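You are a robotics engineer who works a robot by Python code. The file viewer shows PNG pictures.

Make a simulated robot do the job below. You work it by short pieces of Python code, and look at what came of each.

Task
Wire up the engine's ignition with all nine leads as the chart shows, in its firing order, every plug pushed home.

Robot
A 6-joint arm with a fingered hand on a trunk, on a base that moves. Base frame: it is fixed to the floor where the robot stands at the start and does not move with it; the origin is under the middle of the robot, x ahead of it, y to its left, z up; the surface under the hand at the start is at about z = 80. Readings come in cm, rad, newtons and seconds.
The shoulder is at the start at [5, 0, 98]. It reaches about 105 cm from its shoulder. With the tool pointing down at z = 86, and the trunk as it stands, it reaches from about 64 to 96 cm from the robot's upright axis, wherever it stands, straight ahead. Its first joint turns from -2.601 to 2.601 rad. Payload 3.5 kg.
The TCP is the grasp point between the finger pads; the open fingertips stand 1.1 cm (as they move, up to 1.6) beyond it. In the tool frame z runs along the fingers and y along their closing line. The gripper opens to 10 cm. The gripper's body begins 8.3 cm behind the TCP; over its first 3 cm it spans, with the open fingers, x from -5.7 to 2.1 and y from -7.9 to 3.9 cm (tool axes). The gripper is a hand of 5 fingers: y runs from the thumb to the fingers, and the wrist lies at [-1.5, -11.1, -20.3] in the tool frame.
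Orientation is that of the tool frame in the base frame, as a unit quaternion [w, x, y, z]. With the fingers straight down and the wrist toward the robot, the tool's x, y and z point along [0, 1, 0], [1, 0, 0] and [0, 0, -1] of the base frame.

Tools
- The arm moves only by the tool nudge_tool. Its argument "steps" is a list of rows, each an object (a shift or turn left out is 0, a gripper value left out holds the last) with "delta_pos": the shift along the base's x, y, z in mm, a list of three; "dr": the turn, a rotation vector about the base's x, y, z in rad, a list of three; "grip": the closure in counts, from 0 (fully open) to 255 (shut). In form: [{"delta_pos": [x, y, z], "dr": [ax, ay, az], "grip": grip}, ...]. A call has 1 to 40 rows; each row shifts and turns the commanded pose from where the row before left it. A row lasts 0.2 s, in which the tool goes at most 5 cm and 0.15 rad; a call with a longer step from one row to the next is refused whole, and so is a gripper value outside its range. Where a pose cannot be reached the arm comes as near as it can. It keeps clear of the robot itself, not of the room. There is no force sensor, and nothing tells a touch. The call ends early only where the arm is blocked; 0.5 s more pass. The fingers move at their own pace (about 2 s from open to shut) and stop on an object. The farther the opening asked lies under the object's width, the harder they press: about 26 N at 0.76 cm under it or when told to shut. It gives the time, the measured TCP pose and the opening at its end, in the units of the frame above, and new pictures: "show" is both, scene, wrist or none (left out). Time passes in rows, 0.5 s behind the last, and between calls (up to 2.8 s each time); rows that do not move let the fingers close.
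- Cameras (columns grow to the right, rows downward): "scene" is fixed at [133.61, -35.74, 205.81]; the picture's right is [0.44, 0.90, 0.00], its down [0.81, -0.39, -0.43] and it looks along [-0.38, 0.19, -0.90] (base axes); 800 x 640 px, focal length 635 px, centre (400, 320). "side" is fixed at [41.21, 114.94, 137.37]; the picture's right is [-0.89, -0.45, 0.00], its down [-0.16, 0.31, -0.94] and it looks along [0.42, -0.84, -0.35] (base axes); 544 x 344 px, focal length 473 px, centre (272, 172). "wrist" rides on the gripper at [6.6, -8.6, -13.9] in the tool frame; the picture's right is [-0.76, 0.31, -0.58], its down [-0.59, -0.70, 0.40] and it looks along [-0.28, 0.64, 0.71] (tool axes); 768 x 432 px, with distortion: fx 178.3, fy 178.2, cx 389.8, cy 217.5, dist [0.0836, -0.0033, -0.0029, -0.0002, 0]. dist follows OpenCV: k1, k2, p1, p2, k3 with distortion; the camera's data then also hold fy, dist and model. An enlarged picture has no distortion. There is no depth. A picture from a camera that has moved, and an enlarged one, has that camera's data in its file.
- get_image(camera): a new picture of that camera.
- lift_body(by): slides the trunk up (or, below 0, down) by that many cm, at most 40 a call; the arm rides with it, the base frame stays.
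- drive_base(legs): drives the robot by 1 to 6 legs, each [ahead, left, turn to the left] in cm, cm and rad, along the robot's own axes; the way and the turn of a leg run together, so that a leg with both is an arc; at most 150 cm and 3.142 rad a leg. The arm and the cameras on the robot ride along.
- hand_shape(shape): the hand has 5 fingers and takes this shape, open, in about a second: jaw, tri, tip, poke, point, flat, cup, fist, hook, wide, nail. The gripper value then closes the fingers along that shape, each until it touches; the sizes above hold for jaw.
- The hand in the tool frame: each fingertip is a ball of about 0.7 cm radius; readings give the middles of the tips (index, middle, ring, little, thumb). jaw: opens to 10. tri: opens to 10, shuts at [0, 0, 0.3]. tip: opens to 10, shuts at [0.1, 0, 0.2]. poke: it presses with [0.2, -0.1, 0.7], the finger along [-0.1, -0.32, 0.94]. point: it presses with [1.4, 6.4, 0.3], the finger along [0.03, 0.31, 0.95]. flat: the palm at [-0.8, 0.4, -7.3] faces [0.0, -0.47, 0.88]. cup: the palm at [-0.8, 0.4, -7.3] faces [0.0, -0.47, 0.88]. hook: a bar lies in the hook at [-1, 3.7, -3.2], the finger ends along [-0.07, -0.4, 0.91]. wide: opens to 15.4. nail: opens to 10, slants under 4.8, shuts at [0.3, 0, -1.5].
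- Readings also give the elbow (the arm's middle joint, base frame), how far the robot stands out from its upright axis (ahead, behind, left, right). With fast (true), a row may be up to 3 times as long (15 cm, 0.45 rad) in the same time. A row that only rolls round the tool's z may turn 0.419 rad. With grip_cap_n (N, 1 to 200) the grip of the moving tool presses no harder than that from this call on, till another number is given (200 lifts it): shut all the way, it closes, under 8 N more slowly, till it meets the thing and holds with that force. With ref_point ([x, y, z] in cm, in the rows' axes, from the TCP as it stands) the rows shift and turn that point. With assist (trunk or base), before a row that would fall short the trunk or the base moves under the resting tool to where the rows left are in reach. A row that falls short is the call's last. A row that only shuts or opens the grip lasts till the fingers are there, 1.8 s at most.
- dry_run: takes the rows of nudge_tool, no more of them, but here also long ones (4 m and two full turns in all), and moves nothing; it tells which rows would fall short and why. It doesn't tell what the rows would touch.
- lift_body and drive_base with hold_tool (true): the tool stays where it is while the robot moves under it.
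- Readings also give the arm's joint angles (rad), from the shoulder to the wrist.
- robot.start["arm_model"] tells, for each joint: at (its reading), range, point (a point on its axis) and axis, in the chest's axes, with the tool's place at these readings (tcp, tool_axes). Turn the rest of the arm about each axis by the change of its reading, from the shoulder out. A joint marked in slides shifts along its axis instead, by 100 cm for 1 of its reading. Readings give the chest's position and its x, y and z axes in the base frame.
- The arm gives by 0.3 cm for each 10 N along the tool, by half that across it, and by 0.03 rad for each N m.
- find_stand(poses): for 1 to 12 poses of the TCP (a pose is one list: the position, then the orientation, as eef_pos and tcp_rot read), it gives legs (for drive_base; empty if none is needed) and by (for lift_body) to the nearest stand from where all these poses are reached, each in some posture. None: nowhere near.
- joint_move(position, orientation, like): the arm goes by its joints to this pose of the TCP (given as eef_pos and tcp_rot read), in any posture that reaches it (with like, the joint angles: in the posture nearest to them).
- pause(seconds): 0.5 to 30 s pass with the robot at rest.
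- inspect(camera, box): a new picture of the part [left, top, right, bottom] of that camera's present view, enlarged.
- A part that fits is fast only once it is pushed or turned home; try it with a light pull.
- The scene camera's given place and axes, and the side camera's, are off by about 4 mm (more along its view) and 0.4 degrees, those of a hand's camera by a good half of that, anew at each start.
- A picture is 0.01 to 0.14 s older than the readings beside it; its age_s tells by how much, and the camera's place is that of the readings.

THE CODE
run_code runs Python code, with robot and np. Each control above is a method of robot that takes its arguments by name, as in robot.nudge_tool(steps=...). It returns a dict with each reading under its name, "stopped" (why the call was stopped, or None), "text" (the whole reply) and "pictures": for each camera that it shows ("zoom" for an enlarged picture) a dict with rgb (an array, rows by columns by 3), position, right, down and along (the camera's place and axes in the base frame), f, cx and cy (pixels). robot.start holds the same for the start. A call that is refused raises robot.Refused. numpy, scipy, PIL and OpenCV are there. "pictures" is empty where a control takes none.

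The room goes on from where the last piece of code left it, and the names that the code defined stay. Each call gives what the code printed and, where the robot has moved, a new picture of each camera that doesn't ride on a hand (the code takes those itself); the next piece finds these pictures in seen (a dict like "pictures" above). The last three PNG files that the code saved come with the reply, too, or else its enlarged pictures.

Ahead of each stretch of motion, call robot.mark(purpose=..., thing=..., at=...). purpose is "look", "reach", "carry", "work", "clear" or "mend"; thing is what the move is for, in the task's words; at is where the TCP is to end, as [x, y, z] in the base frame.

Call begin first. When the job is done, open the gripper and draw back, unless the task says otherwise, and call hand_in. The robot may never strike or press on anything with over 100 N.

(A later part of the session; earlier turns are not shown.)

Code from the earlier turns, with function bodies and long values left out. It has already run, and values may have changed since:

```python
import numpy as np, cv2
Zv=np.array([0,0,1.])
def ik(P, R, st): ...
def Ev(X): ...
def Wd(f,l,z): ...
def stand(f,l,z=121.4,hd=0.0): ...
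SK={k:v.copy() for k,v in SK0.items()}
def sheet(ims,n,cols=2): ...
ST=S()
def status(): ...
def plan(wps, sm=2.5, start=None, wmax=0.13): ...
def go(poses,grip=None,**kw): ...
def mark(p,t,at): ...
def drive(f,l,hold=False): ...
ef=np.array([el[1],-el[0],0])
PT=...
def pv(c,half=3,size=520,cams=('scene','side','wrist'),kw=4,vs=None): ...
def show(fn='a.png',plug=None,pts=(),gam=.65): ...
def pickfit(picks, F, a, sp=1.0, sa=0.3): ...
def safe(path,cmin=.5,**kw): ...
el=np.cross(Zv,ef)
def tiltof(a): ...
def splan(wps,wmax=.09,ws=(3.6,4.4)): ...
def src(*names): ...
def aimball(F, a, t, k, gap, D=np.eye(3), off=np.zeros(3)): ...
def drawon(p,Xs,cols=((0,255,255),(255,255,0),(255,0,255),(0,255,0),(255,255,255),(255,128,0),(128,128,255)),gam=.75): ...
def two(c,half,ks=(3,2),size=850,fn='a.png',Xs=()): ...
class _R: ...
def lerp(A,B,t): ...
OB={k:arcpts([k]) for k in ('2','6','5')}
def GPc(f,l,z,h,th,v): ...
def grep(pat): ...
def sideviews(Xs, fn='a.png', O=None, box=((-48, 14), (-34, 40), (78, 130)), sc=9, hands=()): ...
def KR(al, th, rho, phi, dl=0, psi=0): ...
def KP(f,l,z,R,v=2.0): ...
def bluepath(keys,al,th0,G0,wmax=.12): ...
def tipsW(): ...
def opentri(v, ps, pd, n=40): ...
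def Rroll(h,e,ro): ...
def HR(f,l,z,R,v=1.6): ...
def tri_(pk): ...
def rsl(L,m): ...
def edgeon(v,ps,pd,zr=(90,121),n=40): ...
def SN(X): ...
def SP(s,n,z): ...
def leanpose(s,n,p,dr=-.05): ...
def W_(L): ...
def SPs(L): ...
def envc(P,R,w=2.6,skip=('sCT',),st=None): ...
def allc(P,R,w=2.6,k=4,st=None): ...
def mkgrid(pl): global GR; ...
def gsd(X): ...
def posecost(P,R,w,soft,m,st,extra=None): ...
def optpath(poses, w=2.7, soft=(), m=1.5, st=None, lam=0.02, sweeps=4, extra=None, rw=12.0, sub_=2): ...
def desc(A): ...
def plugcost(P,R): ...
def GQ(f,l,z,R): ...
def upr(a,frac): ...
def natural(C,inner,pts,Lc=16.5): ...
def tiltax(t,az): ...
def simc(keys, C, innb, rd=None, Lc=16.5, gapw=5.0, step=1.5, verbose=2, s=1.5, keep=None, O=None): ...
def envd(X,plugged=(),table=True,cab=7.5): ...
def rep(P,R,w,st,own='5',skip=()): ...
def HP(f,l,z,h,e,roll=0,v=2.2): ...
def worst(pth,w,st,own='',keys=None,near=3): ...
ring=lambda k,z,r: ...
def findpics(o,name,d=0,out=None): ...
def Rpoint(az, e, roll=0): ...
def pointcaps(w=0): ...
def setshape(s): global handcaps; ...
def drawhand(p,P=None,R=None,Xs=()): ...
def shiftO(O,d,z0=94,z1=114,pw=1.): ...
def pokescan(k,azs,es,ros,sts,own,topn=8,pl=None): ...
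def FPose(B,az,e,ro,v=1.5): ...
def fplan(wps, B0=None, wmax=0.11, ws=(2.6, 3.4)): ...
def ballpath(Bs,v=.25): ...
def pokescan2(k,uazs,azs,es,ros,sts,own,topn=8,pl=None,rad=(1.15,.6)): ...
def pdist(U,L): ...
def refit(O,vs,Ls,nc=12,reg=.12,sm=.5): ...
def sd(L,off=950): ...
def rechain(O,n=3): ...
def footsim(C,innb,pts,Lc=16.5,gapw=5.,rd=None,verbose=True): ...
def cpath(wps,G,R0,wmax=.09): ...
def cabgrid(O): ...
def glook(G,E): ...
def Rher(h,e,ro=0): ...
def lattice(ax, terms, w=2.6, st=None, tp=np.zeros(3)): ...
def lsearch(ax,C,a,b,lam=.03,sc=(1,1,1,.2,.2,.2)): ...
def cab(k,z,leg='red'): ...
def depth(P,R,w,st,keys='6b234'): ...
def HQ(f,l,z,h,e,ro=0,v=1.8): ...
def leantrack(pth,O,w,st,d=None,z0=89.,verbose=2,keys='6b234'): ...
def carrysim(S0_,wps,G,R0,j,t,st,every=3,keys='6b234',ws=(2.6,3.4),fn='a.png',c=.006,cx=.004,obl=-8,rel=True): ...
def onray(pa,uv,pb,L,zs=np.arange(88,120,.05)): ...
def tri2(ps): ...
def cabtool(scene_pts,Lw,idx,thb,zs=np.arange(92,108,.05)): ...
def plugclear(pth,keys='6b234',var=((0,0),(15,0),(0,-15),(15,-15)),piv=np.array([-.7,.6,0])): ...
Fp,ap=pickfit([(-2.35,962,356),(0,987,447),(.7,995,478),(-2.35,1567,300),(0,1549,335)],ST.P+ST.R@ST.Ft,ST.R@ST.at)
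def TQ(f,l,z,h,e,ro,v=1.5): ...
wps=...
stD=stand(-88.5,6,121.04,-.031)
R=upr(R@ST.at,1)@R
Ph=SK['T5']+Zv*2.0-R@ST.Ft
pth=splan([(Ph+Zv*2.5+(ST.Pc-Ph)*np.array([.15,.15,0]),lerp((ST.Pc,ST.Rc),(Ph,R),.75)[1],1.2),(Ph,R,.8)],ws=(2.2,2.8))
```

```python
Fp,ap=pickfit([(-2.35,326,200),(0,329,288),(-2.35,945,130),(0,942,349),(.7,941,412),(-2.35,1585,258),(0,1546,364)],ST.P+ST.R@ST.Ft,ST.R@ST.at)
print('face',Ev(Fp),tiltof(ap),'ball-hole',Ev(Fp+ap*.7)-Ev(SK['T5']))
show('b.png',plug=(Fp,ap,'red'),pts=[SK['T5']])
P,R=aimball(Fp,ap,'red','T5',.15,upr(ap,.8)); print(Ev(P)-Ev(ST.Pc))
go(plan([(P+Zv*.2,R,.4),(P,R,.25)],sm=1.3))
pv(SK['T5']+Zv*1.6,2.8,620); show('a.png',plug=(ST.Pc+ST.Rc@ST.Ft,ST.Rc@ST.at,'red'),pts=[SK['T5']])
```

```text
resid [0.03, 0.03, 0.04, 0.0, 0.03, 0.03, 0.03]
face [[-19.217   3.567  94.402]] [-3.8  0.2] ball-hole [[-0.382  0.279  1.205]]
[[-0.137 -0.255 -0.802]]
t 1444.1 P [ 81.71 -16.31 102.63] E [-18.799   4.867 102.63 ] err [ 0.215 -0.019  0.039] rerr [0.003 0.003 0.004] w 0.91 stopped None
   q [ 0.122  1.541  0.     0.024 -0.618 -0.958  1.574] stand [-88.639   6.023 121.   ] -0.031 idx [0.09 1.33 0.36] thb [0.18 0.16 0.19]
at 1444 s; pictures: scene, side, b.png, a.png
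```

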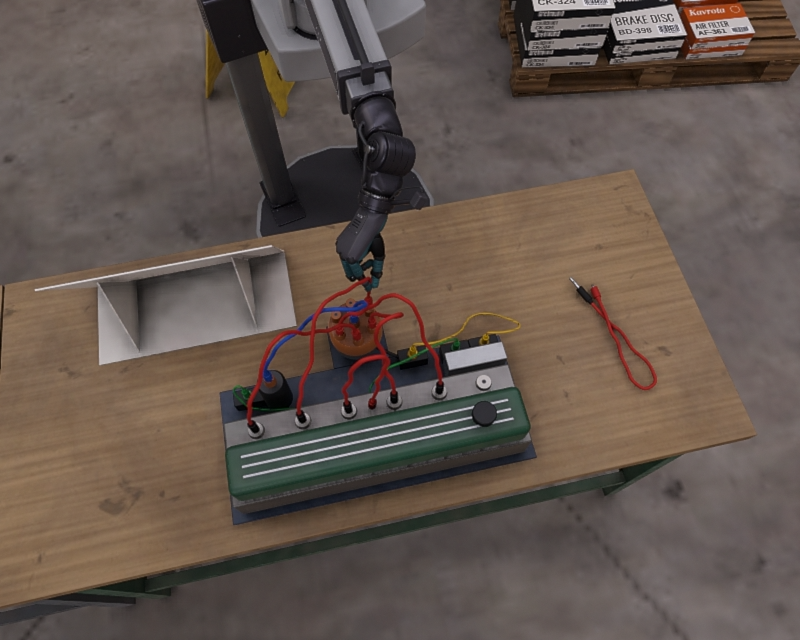

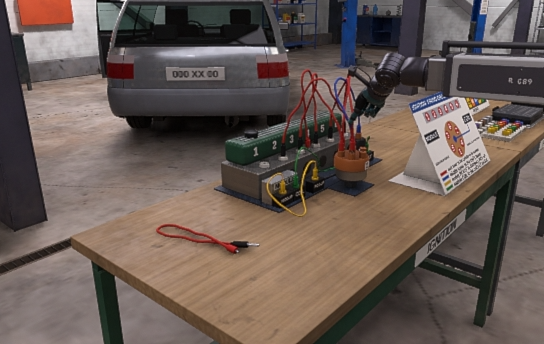

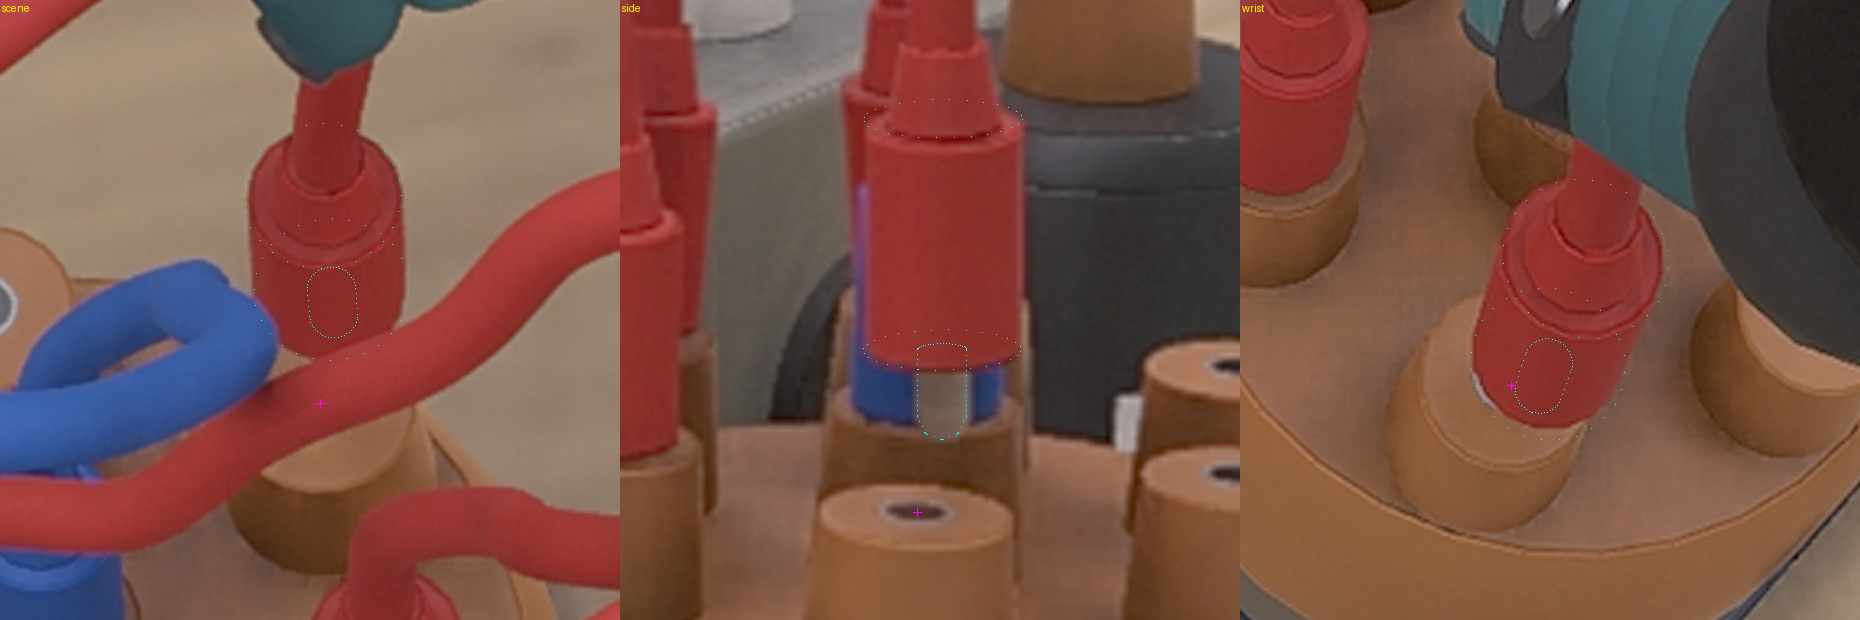

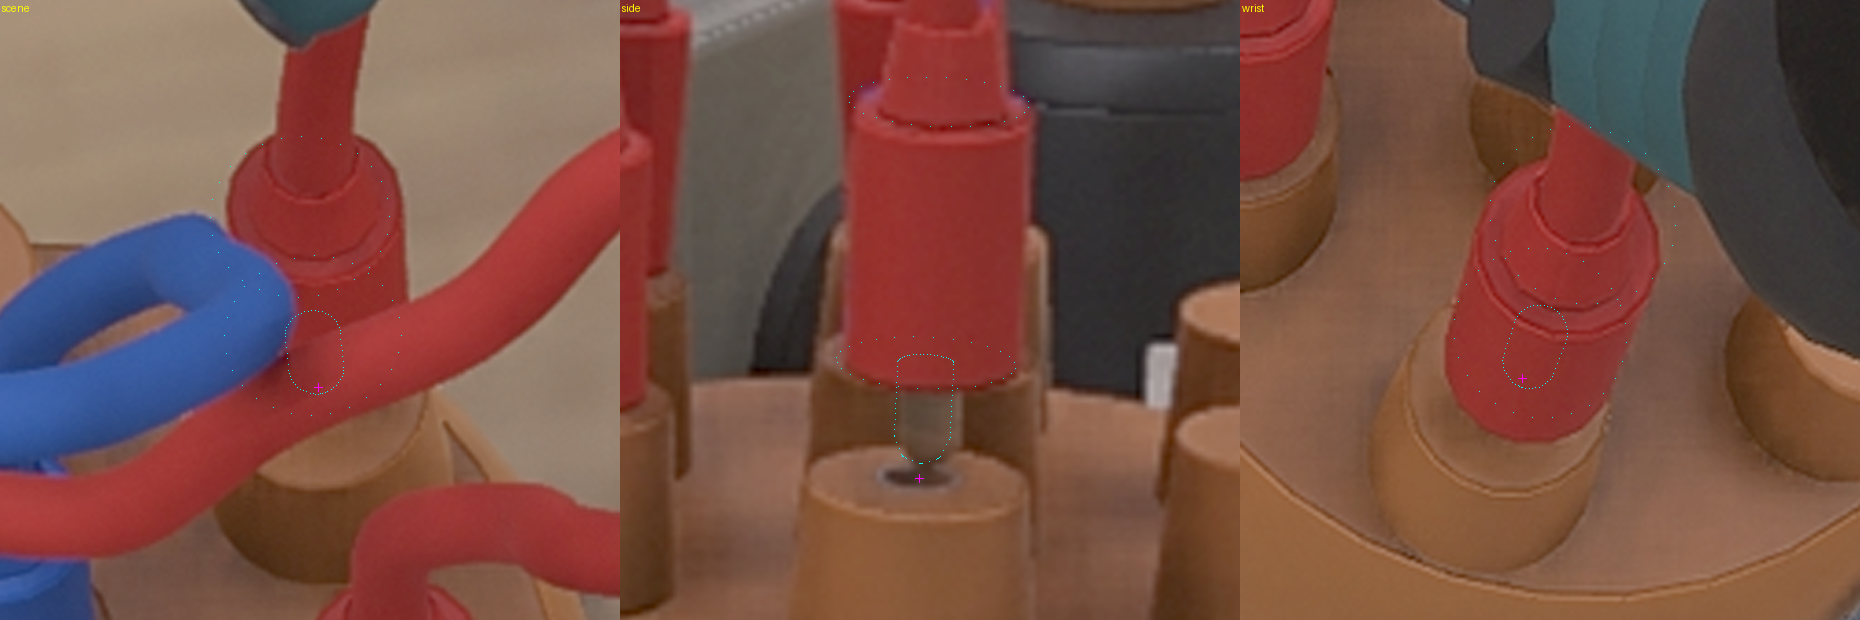

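```python
import time
print(status())
src('pv','show','pickfit','aimball','upr','go','plan','splan','shut','two','mark')
```

```text
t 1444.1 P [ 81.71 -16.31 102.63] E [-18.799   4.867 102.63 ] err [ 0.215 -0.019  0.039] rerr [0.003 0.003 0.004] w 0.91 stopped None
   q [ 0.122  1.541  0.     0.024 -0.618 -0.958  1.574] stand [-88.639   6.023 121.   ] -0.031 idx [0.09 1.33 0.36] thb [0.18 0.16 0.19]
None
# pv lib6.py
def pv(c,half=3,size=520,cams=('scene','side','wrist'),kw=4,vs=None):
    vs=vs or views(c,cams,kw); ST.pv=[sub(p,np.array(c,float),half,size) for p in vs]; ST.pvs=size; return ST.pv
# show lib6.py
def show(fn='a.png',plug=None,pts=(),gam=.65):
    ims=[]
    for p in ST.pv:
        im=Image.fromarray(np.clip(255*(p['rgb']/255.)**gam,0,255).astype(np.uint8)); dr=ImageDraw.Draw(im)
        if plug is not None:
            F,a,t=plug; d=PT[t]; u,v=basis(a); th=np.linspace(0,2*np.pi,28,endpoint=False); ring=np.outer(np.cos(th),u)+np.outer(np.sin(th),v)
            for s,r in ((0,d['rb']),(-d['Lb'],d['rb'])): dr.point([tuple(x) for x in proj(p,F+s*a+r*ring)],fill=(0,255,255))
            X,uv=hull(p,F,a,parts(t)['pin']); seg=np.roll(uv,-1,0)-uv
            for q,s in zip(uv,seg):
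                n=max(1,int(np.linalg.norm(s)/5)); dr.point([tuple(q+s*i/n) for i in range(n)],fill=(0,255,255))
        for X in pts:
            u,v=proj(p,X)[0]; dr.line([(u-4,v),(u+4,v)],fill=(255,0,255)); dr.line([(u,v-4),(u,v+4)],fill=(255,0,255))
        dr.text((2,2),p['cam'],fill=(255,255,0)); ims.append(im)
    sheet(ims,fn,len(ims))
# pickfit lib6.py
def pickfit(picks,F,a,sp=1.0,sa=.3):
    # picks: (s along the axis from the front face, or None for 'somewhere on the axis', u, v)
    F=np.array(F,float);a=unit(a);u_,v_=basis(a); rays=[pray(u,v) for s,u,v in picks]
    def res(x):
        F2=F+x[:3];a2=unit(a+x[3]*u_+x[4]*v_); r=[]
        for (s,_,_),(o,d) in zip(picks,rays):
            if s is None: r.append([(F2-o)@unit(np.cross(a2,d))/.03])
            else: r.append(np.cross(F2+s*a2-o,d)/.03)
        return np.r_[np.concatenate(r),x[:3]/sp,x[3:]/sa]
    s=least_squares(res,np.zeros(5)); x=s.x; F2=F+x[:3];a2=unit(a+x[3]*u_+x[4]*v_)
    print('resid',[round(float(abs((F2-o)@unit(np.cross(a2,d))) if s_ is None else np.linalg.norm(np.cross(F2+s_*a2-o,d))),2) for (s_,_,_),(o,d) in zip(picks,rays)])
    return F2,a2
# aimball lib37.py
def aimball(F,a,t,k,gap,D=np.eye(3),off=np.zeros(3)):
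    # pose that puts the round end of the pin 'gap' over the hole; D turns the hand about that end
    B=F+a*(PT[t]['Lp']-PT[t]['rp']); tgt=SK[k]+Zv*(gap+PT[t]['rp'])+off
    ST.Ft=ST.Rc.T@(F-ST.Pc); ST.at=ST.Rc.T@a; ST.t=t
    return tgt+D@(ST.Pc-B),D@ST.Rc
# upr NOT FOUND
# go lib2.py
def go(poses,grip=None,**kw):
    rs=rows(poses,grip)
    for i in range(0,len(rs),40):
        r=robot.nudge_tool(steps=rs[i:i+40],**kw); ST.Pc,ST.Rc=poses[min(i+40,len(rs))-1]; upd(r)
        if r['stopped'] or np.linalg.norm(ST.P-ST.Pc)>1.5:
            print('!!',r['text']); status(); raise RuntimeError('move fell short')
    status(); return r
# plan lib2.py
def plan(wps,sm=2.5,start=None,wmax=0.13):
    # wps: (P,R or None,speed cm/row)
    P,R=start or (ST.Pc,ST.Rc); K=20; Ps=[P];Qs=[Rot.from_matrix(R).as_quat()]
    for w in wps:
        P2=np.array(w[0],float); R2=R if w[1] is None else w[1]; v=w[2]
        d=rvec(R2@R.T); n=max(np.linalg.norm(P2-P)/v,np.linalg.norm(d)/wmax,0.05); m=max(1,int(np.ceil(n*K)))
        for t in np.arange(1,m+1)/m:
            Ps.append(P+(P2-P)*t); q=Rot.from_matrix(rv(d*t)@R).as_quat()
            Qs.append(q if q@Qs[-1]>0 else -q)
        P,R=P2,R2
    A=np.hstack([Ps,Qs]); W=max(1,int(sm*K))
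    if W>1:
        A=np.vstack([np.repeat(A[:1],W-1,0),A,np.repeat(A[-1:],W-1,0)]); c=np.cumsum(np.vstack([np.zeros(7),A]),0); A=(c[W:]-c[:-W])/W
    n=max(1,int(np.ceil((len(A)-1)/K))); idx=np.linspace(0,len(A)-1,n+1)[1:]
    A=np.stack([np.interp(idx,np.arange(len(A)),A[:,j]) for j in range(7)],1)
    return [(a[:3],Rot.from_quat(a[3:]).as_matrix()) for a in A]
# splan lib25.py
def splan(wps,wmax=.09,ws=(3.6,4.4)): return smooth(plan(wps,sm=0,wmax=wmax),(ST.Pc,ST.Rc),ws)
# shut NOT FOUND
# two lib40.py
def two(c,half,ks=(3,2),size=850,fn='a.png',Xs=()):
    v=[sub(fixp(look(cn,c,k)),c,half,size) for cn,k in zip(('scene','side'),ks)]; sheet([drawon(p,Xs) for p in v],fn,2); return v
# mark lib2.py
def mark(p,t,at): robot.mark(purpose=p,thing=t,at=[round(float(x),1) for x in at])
at 1444 s; pictures: none, as the robot has not moved
```

```python
import inspect
print(PT['red'])
pv(SK['T5']+Zv*1.6,2.8,620); show('a.png',pts=[SK['T5']])
```

```text
{'rb': 0.8, 'Lb': 2.45, 'rp': 0.25, 'Lp': 0.95, 'rr': 0.6, 'rc': 0.35}
at 1444 s; pictures: a.png
```

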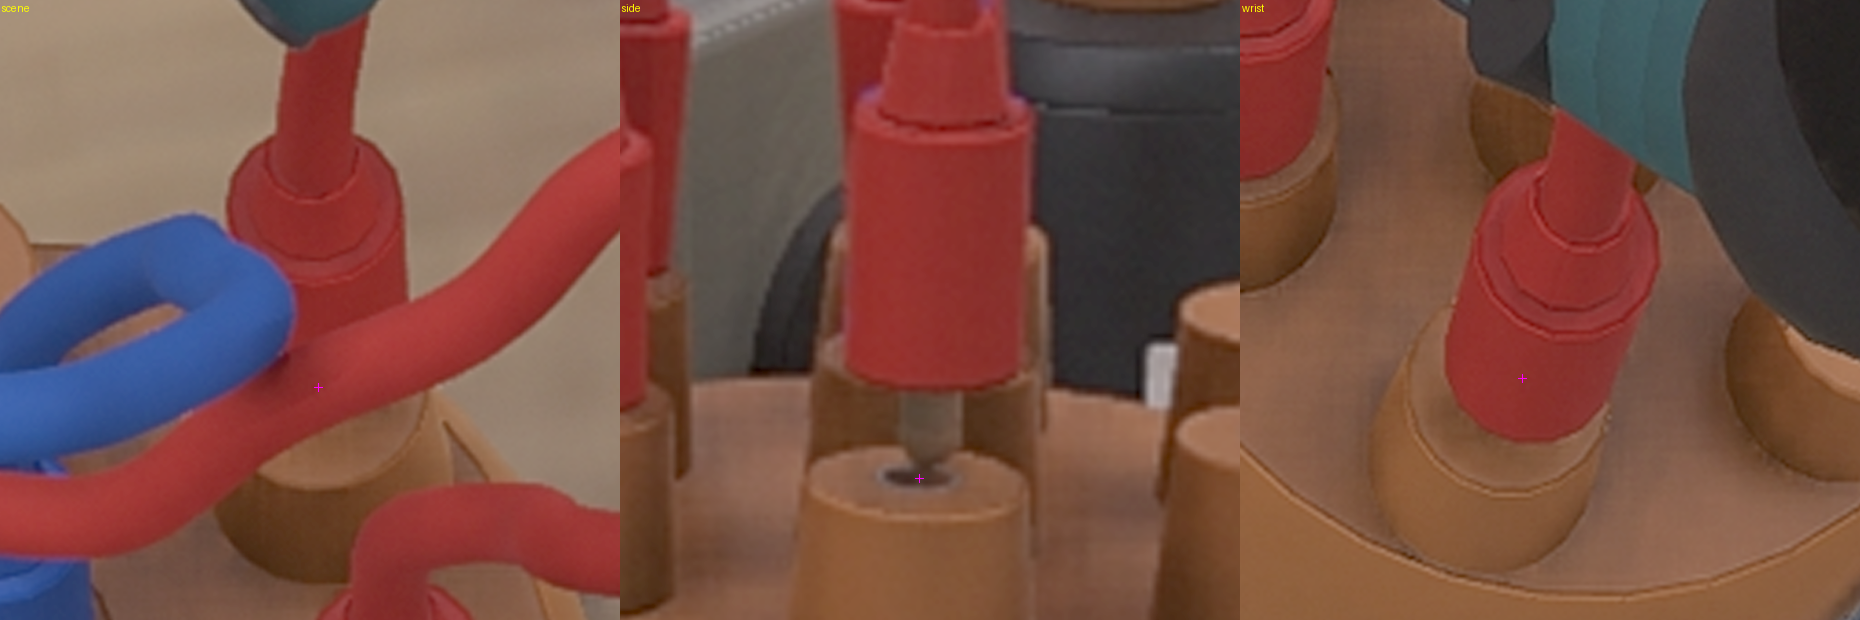

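```python
F0=SK['T5']+Zv*1.1
for pk in ([(-2.35,315,213),(-2.35,943,112),(0,933,362),(.7,930,435),(-2.35,1567,245),(0,1533,358)],
           [(-2.35,310,207),(-2.35,945,114),(0,935,364),(.7,932,437),(-2.35,1584,228),(0,1550,341)],
           [(-2.35,315,213),(-2.35,945,114),(0,935,364),(.7,932,437)]):
    F,a=pickfit(pk,F0,-Zv); B=F+.7*a
    print(np.round(Ev(B)-Ev(SK['T5']),2),np.round(a,3),np.round([a@ef,a@el],3))
for p in ST.pv: print(p['cam'],np.round([p['along']@ef,p['along']@el,p['along'][2]],2),np.round([p['right']@ef,p['right']@el],2))
```

```text
resid [0.07, 0.07, 0.04, 0.04, 0.09, 0.05]
[[-0.19  0.21  0.45]] [-0.044  0.016 -0.999] [-0.046  0.006]
resid [0.03, 0.01, 0.01, 0.01, 0.03, 0.02]
[[-0.12  0.01  0.42]] [-0.024 -0.017 -1.   ] [-0.02  -0.023]
resid [0.05, 0.05, 0.01, 0.01]
[[-0.11  0.    0.41]] [-0.028 -0.031 -0.999] [-0.02  -0.036]
scene [-0.41  0.09 -0.91] [0.21 0.98]
side [ 0.61 -0.71 -0.35] [-0.76 -0.65]
wrist [ 0.35 -0.58 -0.73] [-0.72 -0.67]
at 1444 s; pictures: none, as the robot has not moved
```

```python
P1=ST.Pc+ef*0.12-el*0.04
P2=P1-Zv*0.75
mark('work','red plug of lead 5 into tower 5',P2-Zv*0.5)
go(plan([(P1,None,0.15),(P2,None,0.2)],sm=1))
pv(SK['T5']+Zv*1.6,2.8,620); show('a.png',pts=[SK['T5']])
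```

```text
t 1445.7 P [ 81.6  -16.54 101.93] E [-18.852   4.618 101.93 ] err [-0.003 -0.182  0.089] rerr [0.001 0.005 0.002] w 0.91 stopped None
   q [ 0.122  1.524  0.     0.026 -0.627 -0.944  1.583] stand [-88.669   6.016 121.01 ] -0.031 idx [0.09 1.33 0.36] thb [0.18 0.16 0.19]
at 1446 s; pictures: scene, side, a.png
```

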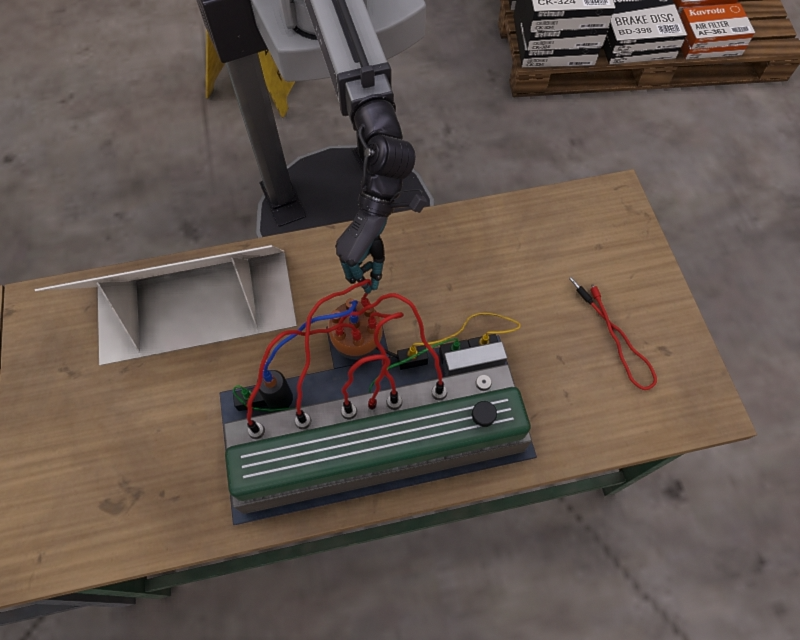

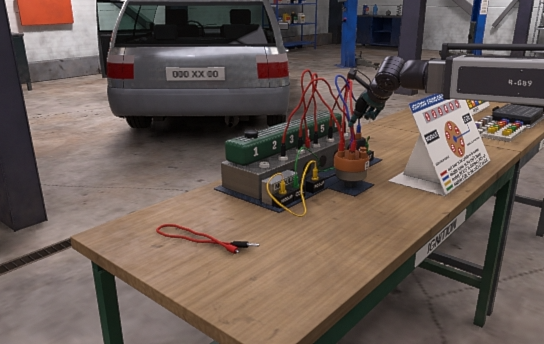

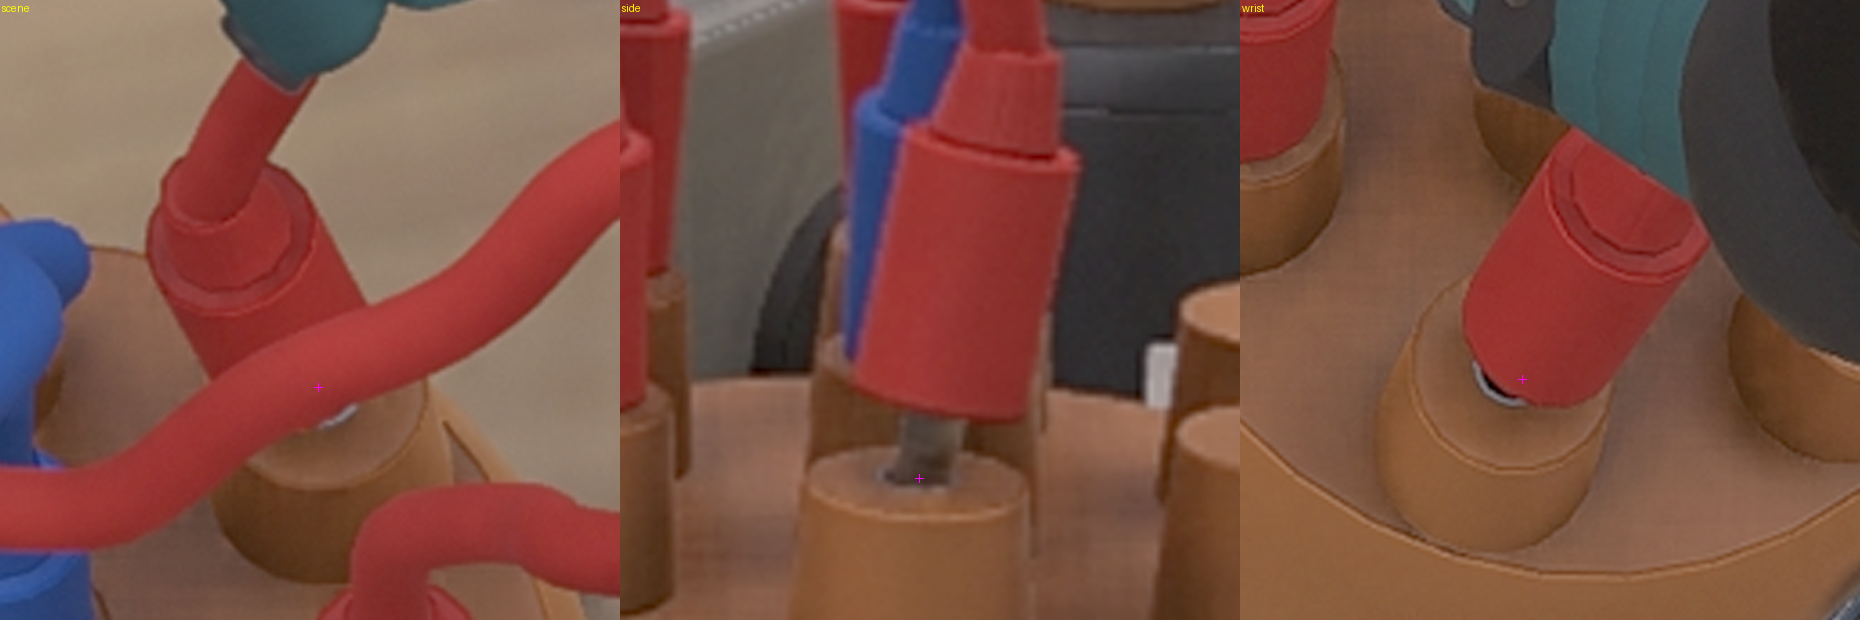

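```python
F,a=pickfit([(-2.35,228,231),(-2.35,992,145),(0,942,399),(-2.35,1638,203),(0,1547,337)],SK['T5']+Zv*.7,-Zv); B=F+.7*a
print(np.round(Ev(B)-Ev(SK['T5']),2),np.round(Ev(F)-Ev(SK['T5']),2),np.round([a@ef,a@el,a[2]],3),np.degrees(np.arccos(-a[2])))
F5,a5=F,a
v=two(SK['T5']+Zv*5,8,size=850,fn='b.png')
show('a.png',plug=(F,a,'red'))
print(np.round([Ev(t) for t in tipsW()],2))
```

```text
resid [0.04, 0.01, 0.04, 0.04, 0.04]
[[-0.01 -0.04  0.05]] [[-0.04 -0.17  0.74]] [ 0.051  0.197 -0.979] 11.755228918096709
[[[-18.11   3.68 101.63]]

 [[-18.6    4.75 101.76]]]
at 1446 s; pictures: b.png, a.png
```

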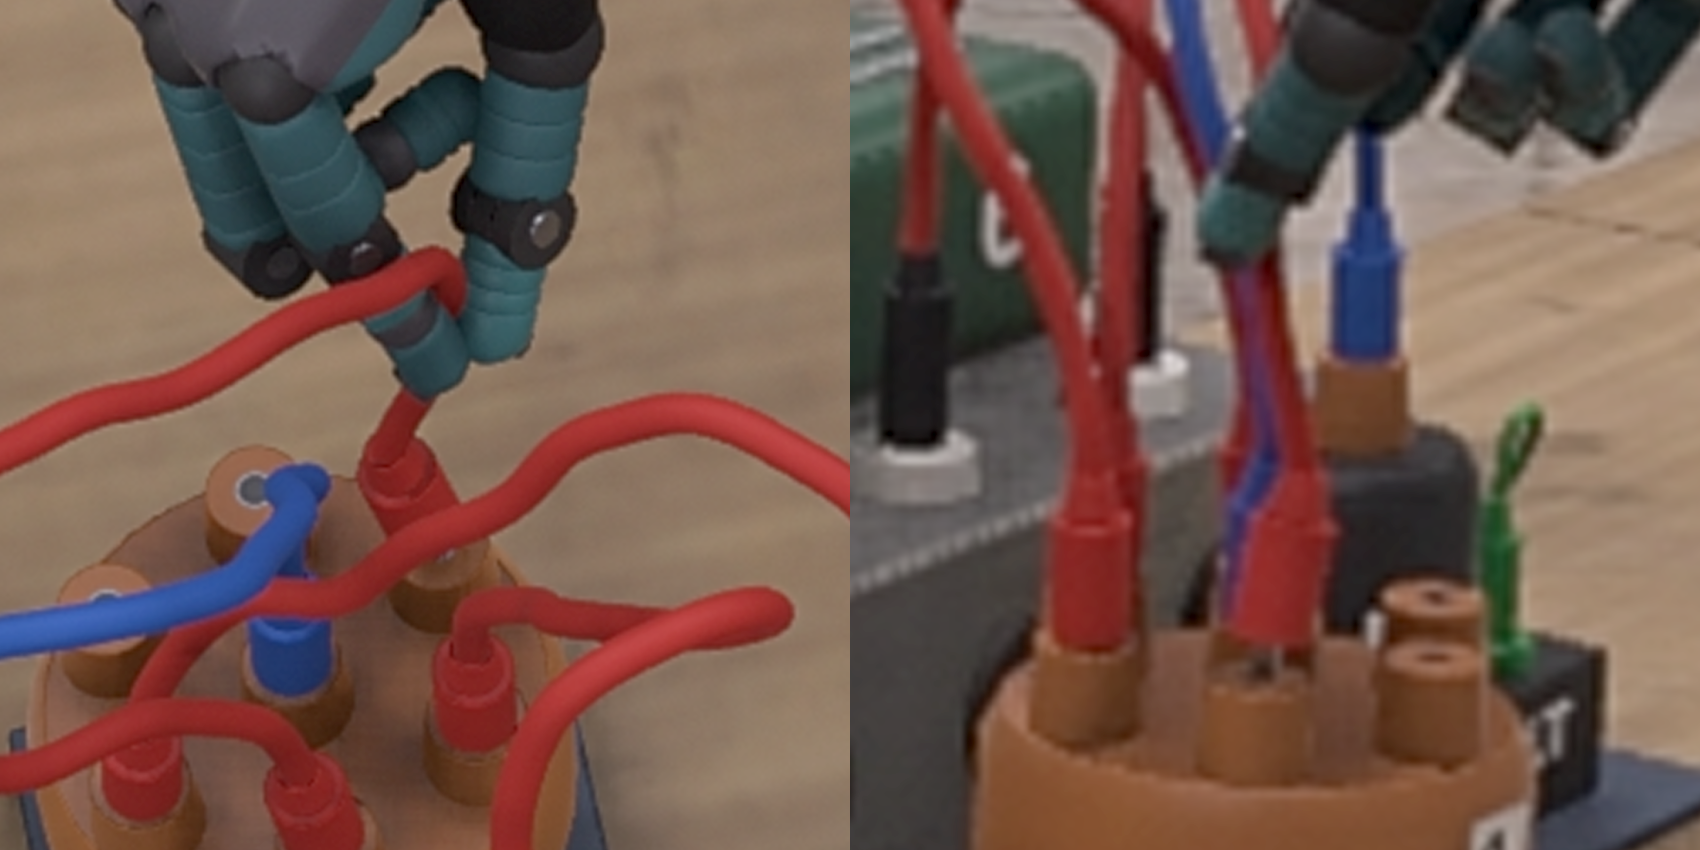

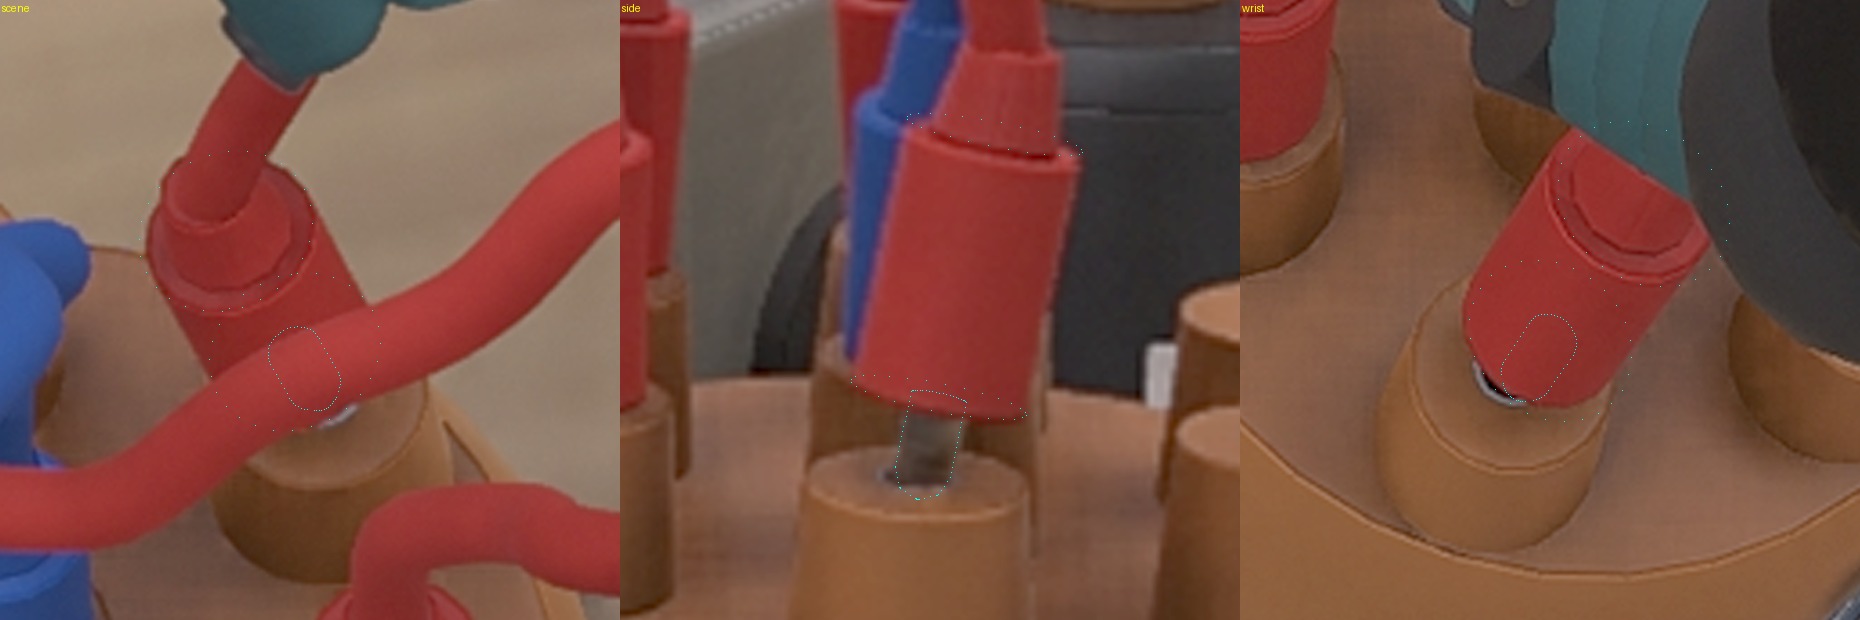

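```python
src('Sim','carrysim','simc','footsim','refit','sd','worst','depth','cab','plugclear')
v=two(Wd(-9,-5,104),19,ks=(2,1),size=900,fn='a.png')
```

```text
# Sim NOT FOUND
# carrysim NOT FOUND
# simc NOT FOUND
# footsim NOT FOUND
# refit NOT FOUND
# sd NOT FOUND
# worst NOT FOUND
# depth NOT FOUND
# cab NOT FOUND
# plugclear NOT FOUND
at 1446 s; pictures: a.png
```

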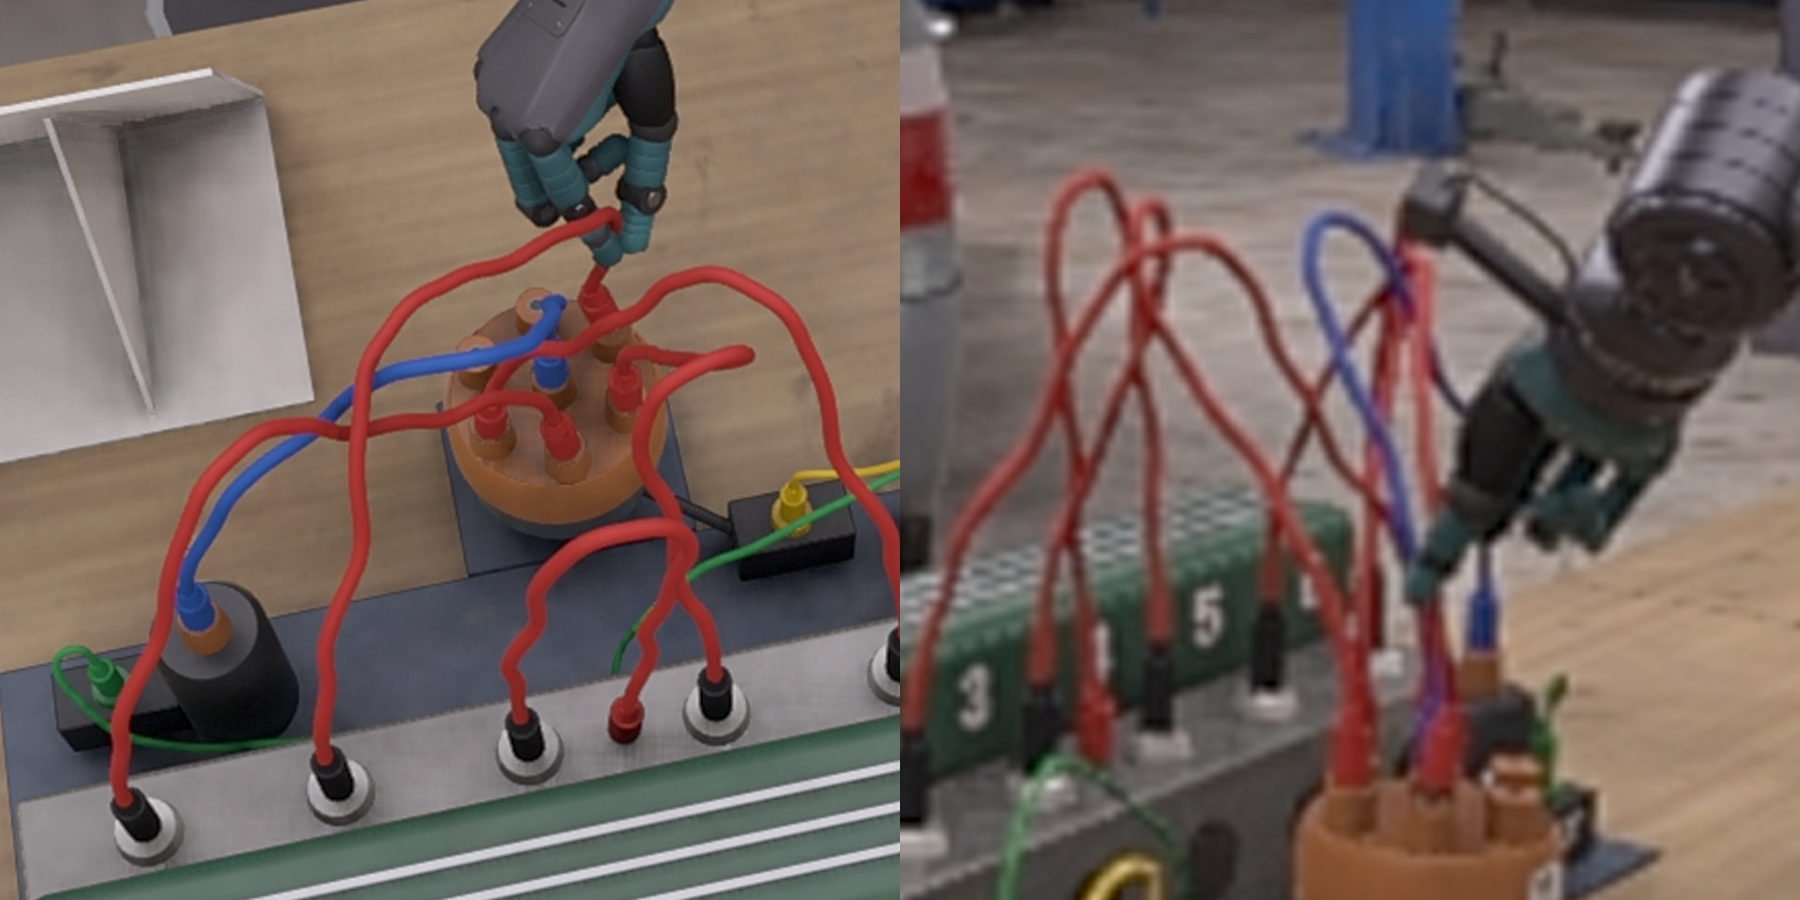

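```python
import glob,re
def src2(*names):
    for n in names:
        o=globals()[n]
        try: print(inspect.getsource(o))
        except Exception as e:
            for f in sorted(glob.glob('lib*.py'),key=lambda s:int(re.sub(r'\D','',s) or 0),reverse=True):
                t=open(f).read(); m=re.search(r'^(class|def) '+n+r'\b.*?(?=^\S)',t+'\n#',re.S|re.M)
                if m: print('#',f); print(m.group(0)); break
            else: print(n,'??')
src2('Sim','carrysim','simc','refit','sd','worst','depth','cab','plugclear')
```

```text
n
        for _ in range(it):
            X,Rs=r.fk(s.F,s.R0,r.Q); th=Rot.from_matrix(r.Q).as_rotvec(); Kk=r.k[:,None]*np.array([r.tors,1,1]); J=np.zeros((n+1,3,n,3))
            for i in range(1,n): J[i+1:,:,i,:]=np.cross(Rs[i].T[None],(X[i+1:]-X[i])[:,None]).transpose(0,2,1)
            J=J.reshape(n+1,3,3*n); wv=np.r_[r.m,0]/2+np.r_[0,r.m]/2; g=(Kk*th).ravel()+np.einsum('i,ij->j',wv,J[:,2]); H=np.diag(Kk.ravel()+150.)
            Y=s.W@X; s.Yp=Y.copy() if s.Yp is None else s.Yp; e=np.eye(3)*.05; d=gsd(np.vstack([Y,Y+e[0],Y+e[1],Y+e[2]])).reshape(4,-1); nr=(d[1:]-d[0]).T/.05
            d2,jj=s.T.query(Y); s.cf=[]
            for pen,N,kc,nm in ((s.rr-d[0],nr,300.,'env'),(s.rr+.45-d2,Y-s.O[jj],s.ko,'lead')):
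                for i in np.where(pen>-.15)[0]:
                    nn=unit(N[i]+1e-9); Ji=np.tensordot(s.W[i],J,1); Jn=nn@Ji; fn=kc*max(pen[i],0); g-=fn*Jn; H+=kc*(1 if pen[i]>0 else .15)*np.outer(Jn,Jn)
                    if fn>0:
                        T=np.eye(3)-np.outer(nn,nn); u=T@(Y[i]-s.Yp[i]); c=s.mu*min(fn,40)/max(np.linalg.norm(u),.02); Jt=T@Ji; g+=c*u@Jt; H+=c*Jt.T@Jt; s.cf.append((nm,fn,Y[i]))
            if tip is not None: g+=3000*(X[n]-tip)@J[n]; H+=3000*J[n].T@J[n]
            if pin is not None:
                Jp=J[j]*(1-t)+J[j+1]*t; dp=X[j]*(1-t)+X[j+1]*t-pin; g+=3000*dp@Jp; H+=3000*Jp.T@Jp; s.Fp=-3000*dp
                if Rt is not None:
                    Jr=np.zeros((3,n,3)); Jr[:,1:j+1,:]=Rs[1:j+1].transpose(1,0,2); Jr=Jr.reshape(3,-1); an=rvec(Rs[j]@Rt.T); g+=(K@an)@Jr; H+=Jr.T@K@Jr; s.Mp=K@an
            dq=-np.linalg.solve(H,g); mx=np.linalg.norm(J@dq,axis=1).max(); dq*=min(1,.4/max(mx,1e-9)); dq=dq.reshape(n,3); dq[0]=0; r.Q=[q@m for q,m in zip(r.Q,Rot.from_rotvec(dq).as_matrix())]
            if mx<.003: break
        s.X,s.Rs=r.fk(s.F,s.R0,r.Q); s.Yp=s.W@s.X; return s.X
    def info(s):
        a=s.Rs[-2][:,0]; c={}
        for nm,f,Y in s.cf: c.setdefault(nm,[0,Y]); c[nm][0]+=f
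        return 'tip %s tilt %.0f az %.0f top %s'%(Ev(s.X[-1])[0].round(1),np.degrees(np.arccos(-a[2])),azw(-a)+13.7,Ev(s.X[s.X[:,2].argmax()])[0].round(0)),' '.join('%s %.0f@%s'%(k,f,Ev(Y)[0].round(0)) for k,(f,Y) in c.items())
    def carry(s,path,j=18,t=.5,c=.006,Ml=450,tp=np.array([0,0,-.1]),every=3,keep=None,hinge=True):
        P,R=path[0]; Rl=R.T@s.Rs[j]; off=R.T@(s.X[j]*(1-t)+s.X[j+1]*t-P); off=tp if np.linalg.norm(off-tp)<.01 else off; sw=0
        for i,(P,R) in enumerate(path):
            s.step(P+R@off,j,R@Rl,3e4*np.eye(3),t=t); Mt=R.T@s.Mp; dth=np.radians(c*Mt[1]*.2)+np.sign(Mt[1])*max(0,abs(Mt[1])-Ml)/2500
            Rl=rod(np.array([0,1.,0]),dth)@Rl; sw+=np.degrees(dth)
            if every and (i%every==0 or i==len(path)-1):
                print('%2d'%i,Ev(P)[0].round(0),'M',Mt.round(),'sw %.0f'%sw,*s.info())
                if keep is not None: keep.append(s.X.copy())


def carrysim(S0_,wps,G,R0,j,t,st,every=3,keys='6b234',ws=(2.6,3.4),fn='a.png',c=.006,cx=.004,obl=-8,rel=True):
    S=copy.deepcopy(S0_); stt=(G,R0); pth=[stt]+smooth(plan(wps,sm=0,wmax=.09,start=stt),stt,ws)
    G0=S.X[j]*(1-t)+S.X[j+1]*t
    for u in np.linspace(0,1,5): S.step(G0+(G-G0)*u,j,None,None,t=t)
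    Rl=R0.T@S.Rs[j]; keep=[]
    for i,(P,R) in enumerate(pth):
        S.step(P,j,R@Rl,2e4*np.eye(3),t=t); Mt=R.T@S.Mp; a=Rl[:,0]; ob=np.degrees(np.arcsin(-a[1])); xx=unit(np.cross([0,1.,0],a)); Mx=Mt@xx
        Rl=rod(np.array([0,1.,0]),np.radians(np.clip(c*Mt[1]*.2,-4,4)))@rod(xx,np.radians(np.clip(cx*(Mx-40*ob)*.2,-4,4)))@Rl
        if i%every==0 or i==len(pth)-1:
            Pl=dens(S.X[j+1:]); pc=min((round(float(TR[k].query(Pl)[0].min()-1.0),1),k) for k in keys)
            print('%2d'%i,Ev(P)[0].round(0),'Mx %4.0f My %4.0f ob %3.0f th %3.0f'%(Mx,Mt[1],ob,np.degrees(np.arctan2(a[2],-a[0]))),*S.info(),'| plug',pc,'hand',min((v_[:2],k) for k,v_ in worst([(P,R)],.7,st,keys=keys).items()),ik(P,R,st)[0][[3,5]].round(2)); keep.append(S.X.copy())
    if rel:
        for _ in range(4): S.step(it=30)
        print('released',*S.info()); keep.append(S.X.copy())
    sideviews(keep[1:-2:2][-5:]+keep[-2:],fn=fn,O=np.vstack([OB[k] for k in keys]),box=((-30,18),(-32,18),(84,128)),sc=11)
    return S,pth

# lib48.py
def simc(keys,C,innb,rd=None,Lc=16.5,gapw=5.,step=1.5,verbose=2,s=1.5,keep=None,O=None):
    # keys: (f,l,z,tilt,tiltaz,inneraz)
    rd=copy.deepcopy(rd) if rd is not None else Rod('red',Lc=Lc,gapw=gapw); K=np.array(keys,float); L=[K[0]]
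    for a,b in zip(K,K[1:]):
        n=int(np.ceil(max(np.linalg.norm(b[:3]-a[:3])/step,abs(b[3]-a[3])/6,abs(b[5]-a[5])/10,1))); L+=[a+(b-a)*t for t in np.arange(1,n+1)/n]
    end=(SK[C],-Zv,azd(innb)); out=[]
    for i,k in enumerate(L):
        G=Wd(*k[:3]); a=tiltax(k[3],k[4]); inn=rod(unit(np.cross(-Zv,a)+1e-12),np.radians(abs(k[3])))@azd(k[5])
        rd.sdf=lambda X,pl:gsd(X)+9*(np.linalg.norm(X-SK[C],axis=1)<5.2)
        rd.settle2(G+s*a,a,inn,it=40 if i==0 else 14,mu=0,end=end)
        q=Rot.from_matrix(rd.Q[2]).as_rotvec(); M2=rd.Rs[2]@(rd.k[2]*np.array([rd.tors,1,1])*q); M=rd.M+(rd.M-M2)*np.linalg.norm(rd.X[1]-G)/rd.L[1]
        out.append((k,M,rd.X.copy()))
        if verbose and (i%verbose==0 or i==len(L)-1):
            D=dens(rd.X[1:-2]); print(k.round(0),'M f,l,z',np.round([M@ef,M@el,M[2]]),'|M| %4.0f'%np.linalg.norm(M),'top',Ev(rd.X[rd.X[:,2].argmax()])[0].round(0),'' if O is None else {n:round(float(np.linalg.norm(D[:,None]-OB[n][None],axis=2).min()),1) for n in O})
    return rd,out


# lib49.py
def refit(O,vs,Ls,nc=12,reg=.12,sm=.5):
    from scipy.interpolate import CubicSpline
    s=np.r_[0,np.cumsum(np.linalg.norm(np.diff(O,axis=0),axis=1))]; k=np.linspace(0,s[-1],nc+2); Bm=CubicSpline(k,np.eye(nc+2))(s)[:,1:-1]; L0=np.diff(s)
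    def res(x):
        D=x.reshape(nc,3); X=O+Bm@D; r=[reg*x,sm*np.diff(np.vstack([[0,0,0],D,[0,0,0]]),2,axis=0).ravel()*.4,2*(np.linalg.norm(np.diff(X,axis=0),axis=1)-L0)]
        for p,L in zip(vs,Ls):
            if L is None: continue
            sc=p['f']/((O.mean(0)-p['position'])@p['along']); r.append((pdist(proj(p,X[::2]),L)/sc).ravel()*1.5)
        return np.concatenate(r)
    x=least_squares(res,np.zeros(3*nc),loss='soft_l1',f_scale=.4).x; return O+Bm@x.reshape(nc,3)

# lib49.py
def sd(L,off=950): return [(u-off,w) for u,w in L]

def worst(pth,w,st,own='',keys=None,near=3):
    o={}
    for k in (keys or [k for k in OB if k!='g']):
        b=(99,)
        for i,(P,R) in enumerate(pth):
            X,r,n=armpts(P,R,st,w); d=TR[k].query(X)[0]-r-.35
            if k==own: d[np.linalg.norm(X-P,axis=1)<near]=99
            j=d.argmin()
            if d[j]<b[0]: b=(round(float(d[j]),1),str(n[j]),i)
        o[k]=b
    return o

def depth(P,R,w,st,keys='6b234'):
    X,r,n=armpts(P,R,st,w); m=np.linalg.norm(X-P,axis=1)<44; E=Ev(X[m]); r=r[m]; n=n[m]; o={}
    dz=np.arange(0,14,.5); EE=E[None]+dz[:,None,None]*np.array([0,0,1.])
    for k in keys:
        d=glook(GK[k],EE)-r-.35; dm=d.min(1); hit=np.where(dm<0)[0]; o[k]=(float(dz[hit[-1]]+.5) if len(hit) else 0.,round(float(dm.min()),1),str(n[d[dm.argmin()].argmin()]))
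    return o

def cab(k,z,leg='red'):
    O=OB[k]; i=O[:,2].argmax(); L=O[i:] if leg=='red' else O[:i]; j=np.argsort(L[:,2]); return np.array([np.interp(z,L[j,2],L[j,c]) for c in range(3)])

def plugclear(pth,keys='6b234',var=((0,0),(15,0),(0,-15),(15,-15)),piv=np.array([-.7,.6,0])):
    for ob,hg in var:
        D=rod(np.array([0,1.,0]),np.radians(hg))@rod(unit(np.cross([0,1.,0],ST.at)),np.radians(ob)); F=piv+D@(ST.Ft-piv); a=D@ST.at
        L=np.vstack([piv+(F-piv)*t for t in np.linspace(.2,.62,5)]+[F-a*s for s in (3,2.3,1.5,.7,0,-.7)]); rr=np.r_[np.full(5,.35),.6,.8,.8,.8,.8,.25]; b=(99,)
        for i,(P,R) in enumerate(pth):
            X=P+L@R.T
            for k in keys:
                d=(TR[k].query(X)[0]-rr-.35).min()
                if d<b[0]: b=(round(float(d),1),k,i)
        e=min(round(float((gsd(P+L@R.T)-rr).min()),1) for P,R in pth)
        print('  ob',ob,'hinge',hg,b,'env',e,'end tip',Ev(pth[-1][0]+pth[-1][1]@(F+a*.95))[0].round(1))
at 1446 s; pictures: none, as the robot has not moved
```

```python
b_sc=[(550,350),(552,318),(560,300),(540,330),(500,352),(440,362),(380,378),(340,405),(300,440),(240,490),(205,545),(188,585),(197,610),(205,630)]
b_sd=sd([(1422,770),(1425,720),(1432,680),(1420,600),(1405,530),(1390,450),(1355,390),(1325,330),(1308,260),(1315,222),(1340,218),(1380,250),(1405,310),(1430,360),(1460,410),(1480,480),(1483,560),(1483,650)],900)
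Ob=refit(OB['b'],v,[b_sc,b_sd],reg=.05); Ob=refit(Ob,v,[b_sc,b_sd],reg=.05)
# lead 5: a first guess through the hand, then refit
from scipy.interpolate import CubicSpline
ctrl=np.array([SK['C5'],SK['C5']+Zv*4.5,Wd(-1,-13,99),Wd(-4,-11,106),Wd(-9,-8,112),Wd(-14,-3,113),Wd(-17.5,2.5,109),Wd(-18.6,4.2,103),F5-a5*3.3,F5])
s_=np.r_[0,np.cumsum(np.linalg.norm(np.diff(ctrl,axis=0),axis=1))]; O5=CubicSpline(s_,ctrl)(np.linspace(0,s_[-1],len(OB['5'])))
l_sc=[(340,790),(328,765),(322,740),(328,690),(326,650),(340,610),(358,560),(357,480),(360,420),(368,365),(400,320),(440,285),(480,268),(510,262),(560,228),(600,213),(618,215),(618,235),(598,270),(592,285),(608,325)]
l_sd=sd([(1268,700),(1268,600),(1273,540),(1285,470),(1305,420),(1330,370),(1365,320),(1395,290),(1412,265),(1423,262),(1425,330),(1423,420),(1435,490),(1435,600),(1445,690),(1440,785)],900)
O5=refit(O5,v,[l_sc,l_sd],reg=.05); O5=refit(O5,v,[l_sc,l_sd],reg=.05); O5=refit(O5,v,[l_sc,l_sd],reg=.05)
print('len',np.linalg.norm(np.diff(O5,axis=0),axis=1).sum(),np.linalg.norm(np.diff(OB['5'],axis=0),axis=1).sum())
print(np.round(Ev(O5[::len(O5)//14]),1)); print(np.round(Ev(Ob[::len(Ob)//12]),1))
sheet([drawon(p,[O5,Ob,OB['6']]) for p in v],'a.png',2)
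for k,O in (('6',OB['6']),('b',Ob),('2',OB['2'])):
    D=np.linalg.norm(O5[:,None]-O[None],axis=2); i,j=np.unravel_index(D.argmin(),D.shape); print(k,D.min().round(2),Ev(O5[i]).round(1),Ev(O[j]).round(1))
```

```text
len 54.492120065615836 45.440287010297645
[[ -0.  -13.2  89.9]
 [  0.  -13.1  93.5]
 [ -0.3 -12.7  97. ]
 [ -1.3 -12.  100.5]
 [ -2.9 -10.8 103.3]
 [ -4.8  -9.4 105.8]
 [ -6.9  -8.6 108.4]
 [ -9.3  -7.7 110.8]
 [-11.4  -5.6 112.1]
 [-12.8  -2.8 112.2]
 [-14.5  -0.8 109.8]
 [-16.7   1.6 107. ]
 [-18.4   3.8 104.6]
 [-18.8   3.8 101.1]
 [-18.9   3.   97.7]
 [-18.9   2.9  93.9]]
[[-17.    0.   95.5]
 [-15.8   0.   99.6]
 [-13.8  -1.3 103.1]
 [-12.   -4.2 106.2]
 [-10.1  -7.3 109.7]
 [ -8.7  -5.2 113.1]
 [ -8.8  -5.8 112.7]
 [ -9.7  -6.9 110.6]
 [-10.7  -8.4 107.4]
 [-10.1 -11.5 105.1]
 [ -9.5 -14.3 102.5]
 [ -9.  -16.2  99.2]]
6 1.19 [[ -8.1  -8.3 109.7]] [[ -8.5  -9.3 109.2]]
b 0.52 [[ -9.7  -7.4 111.1]] [[ -9.6  -7.1 110.7]]
2 3.95 [[-15.6   0.2 108.2]] [[-12.3   1.6 106.5]]
at 1446 s; pictures: a.png
```

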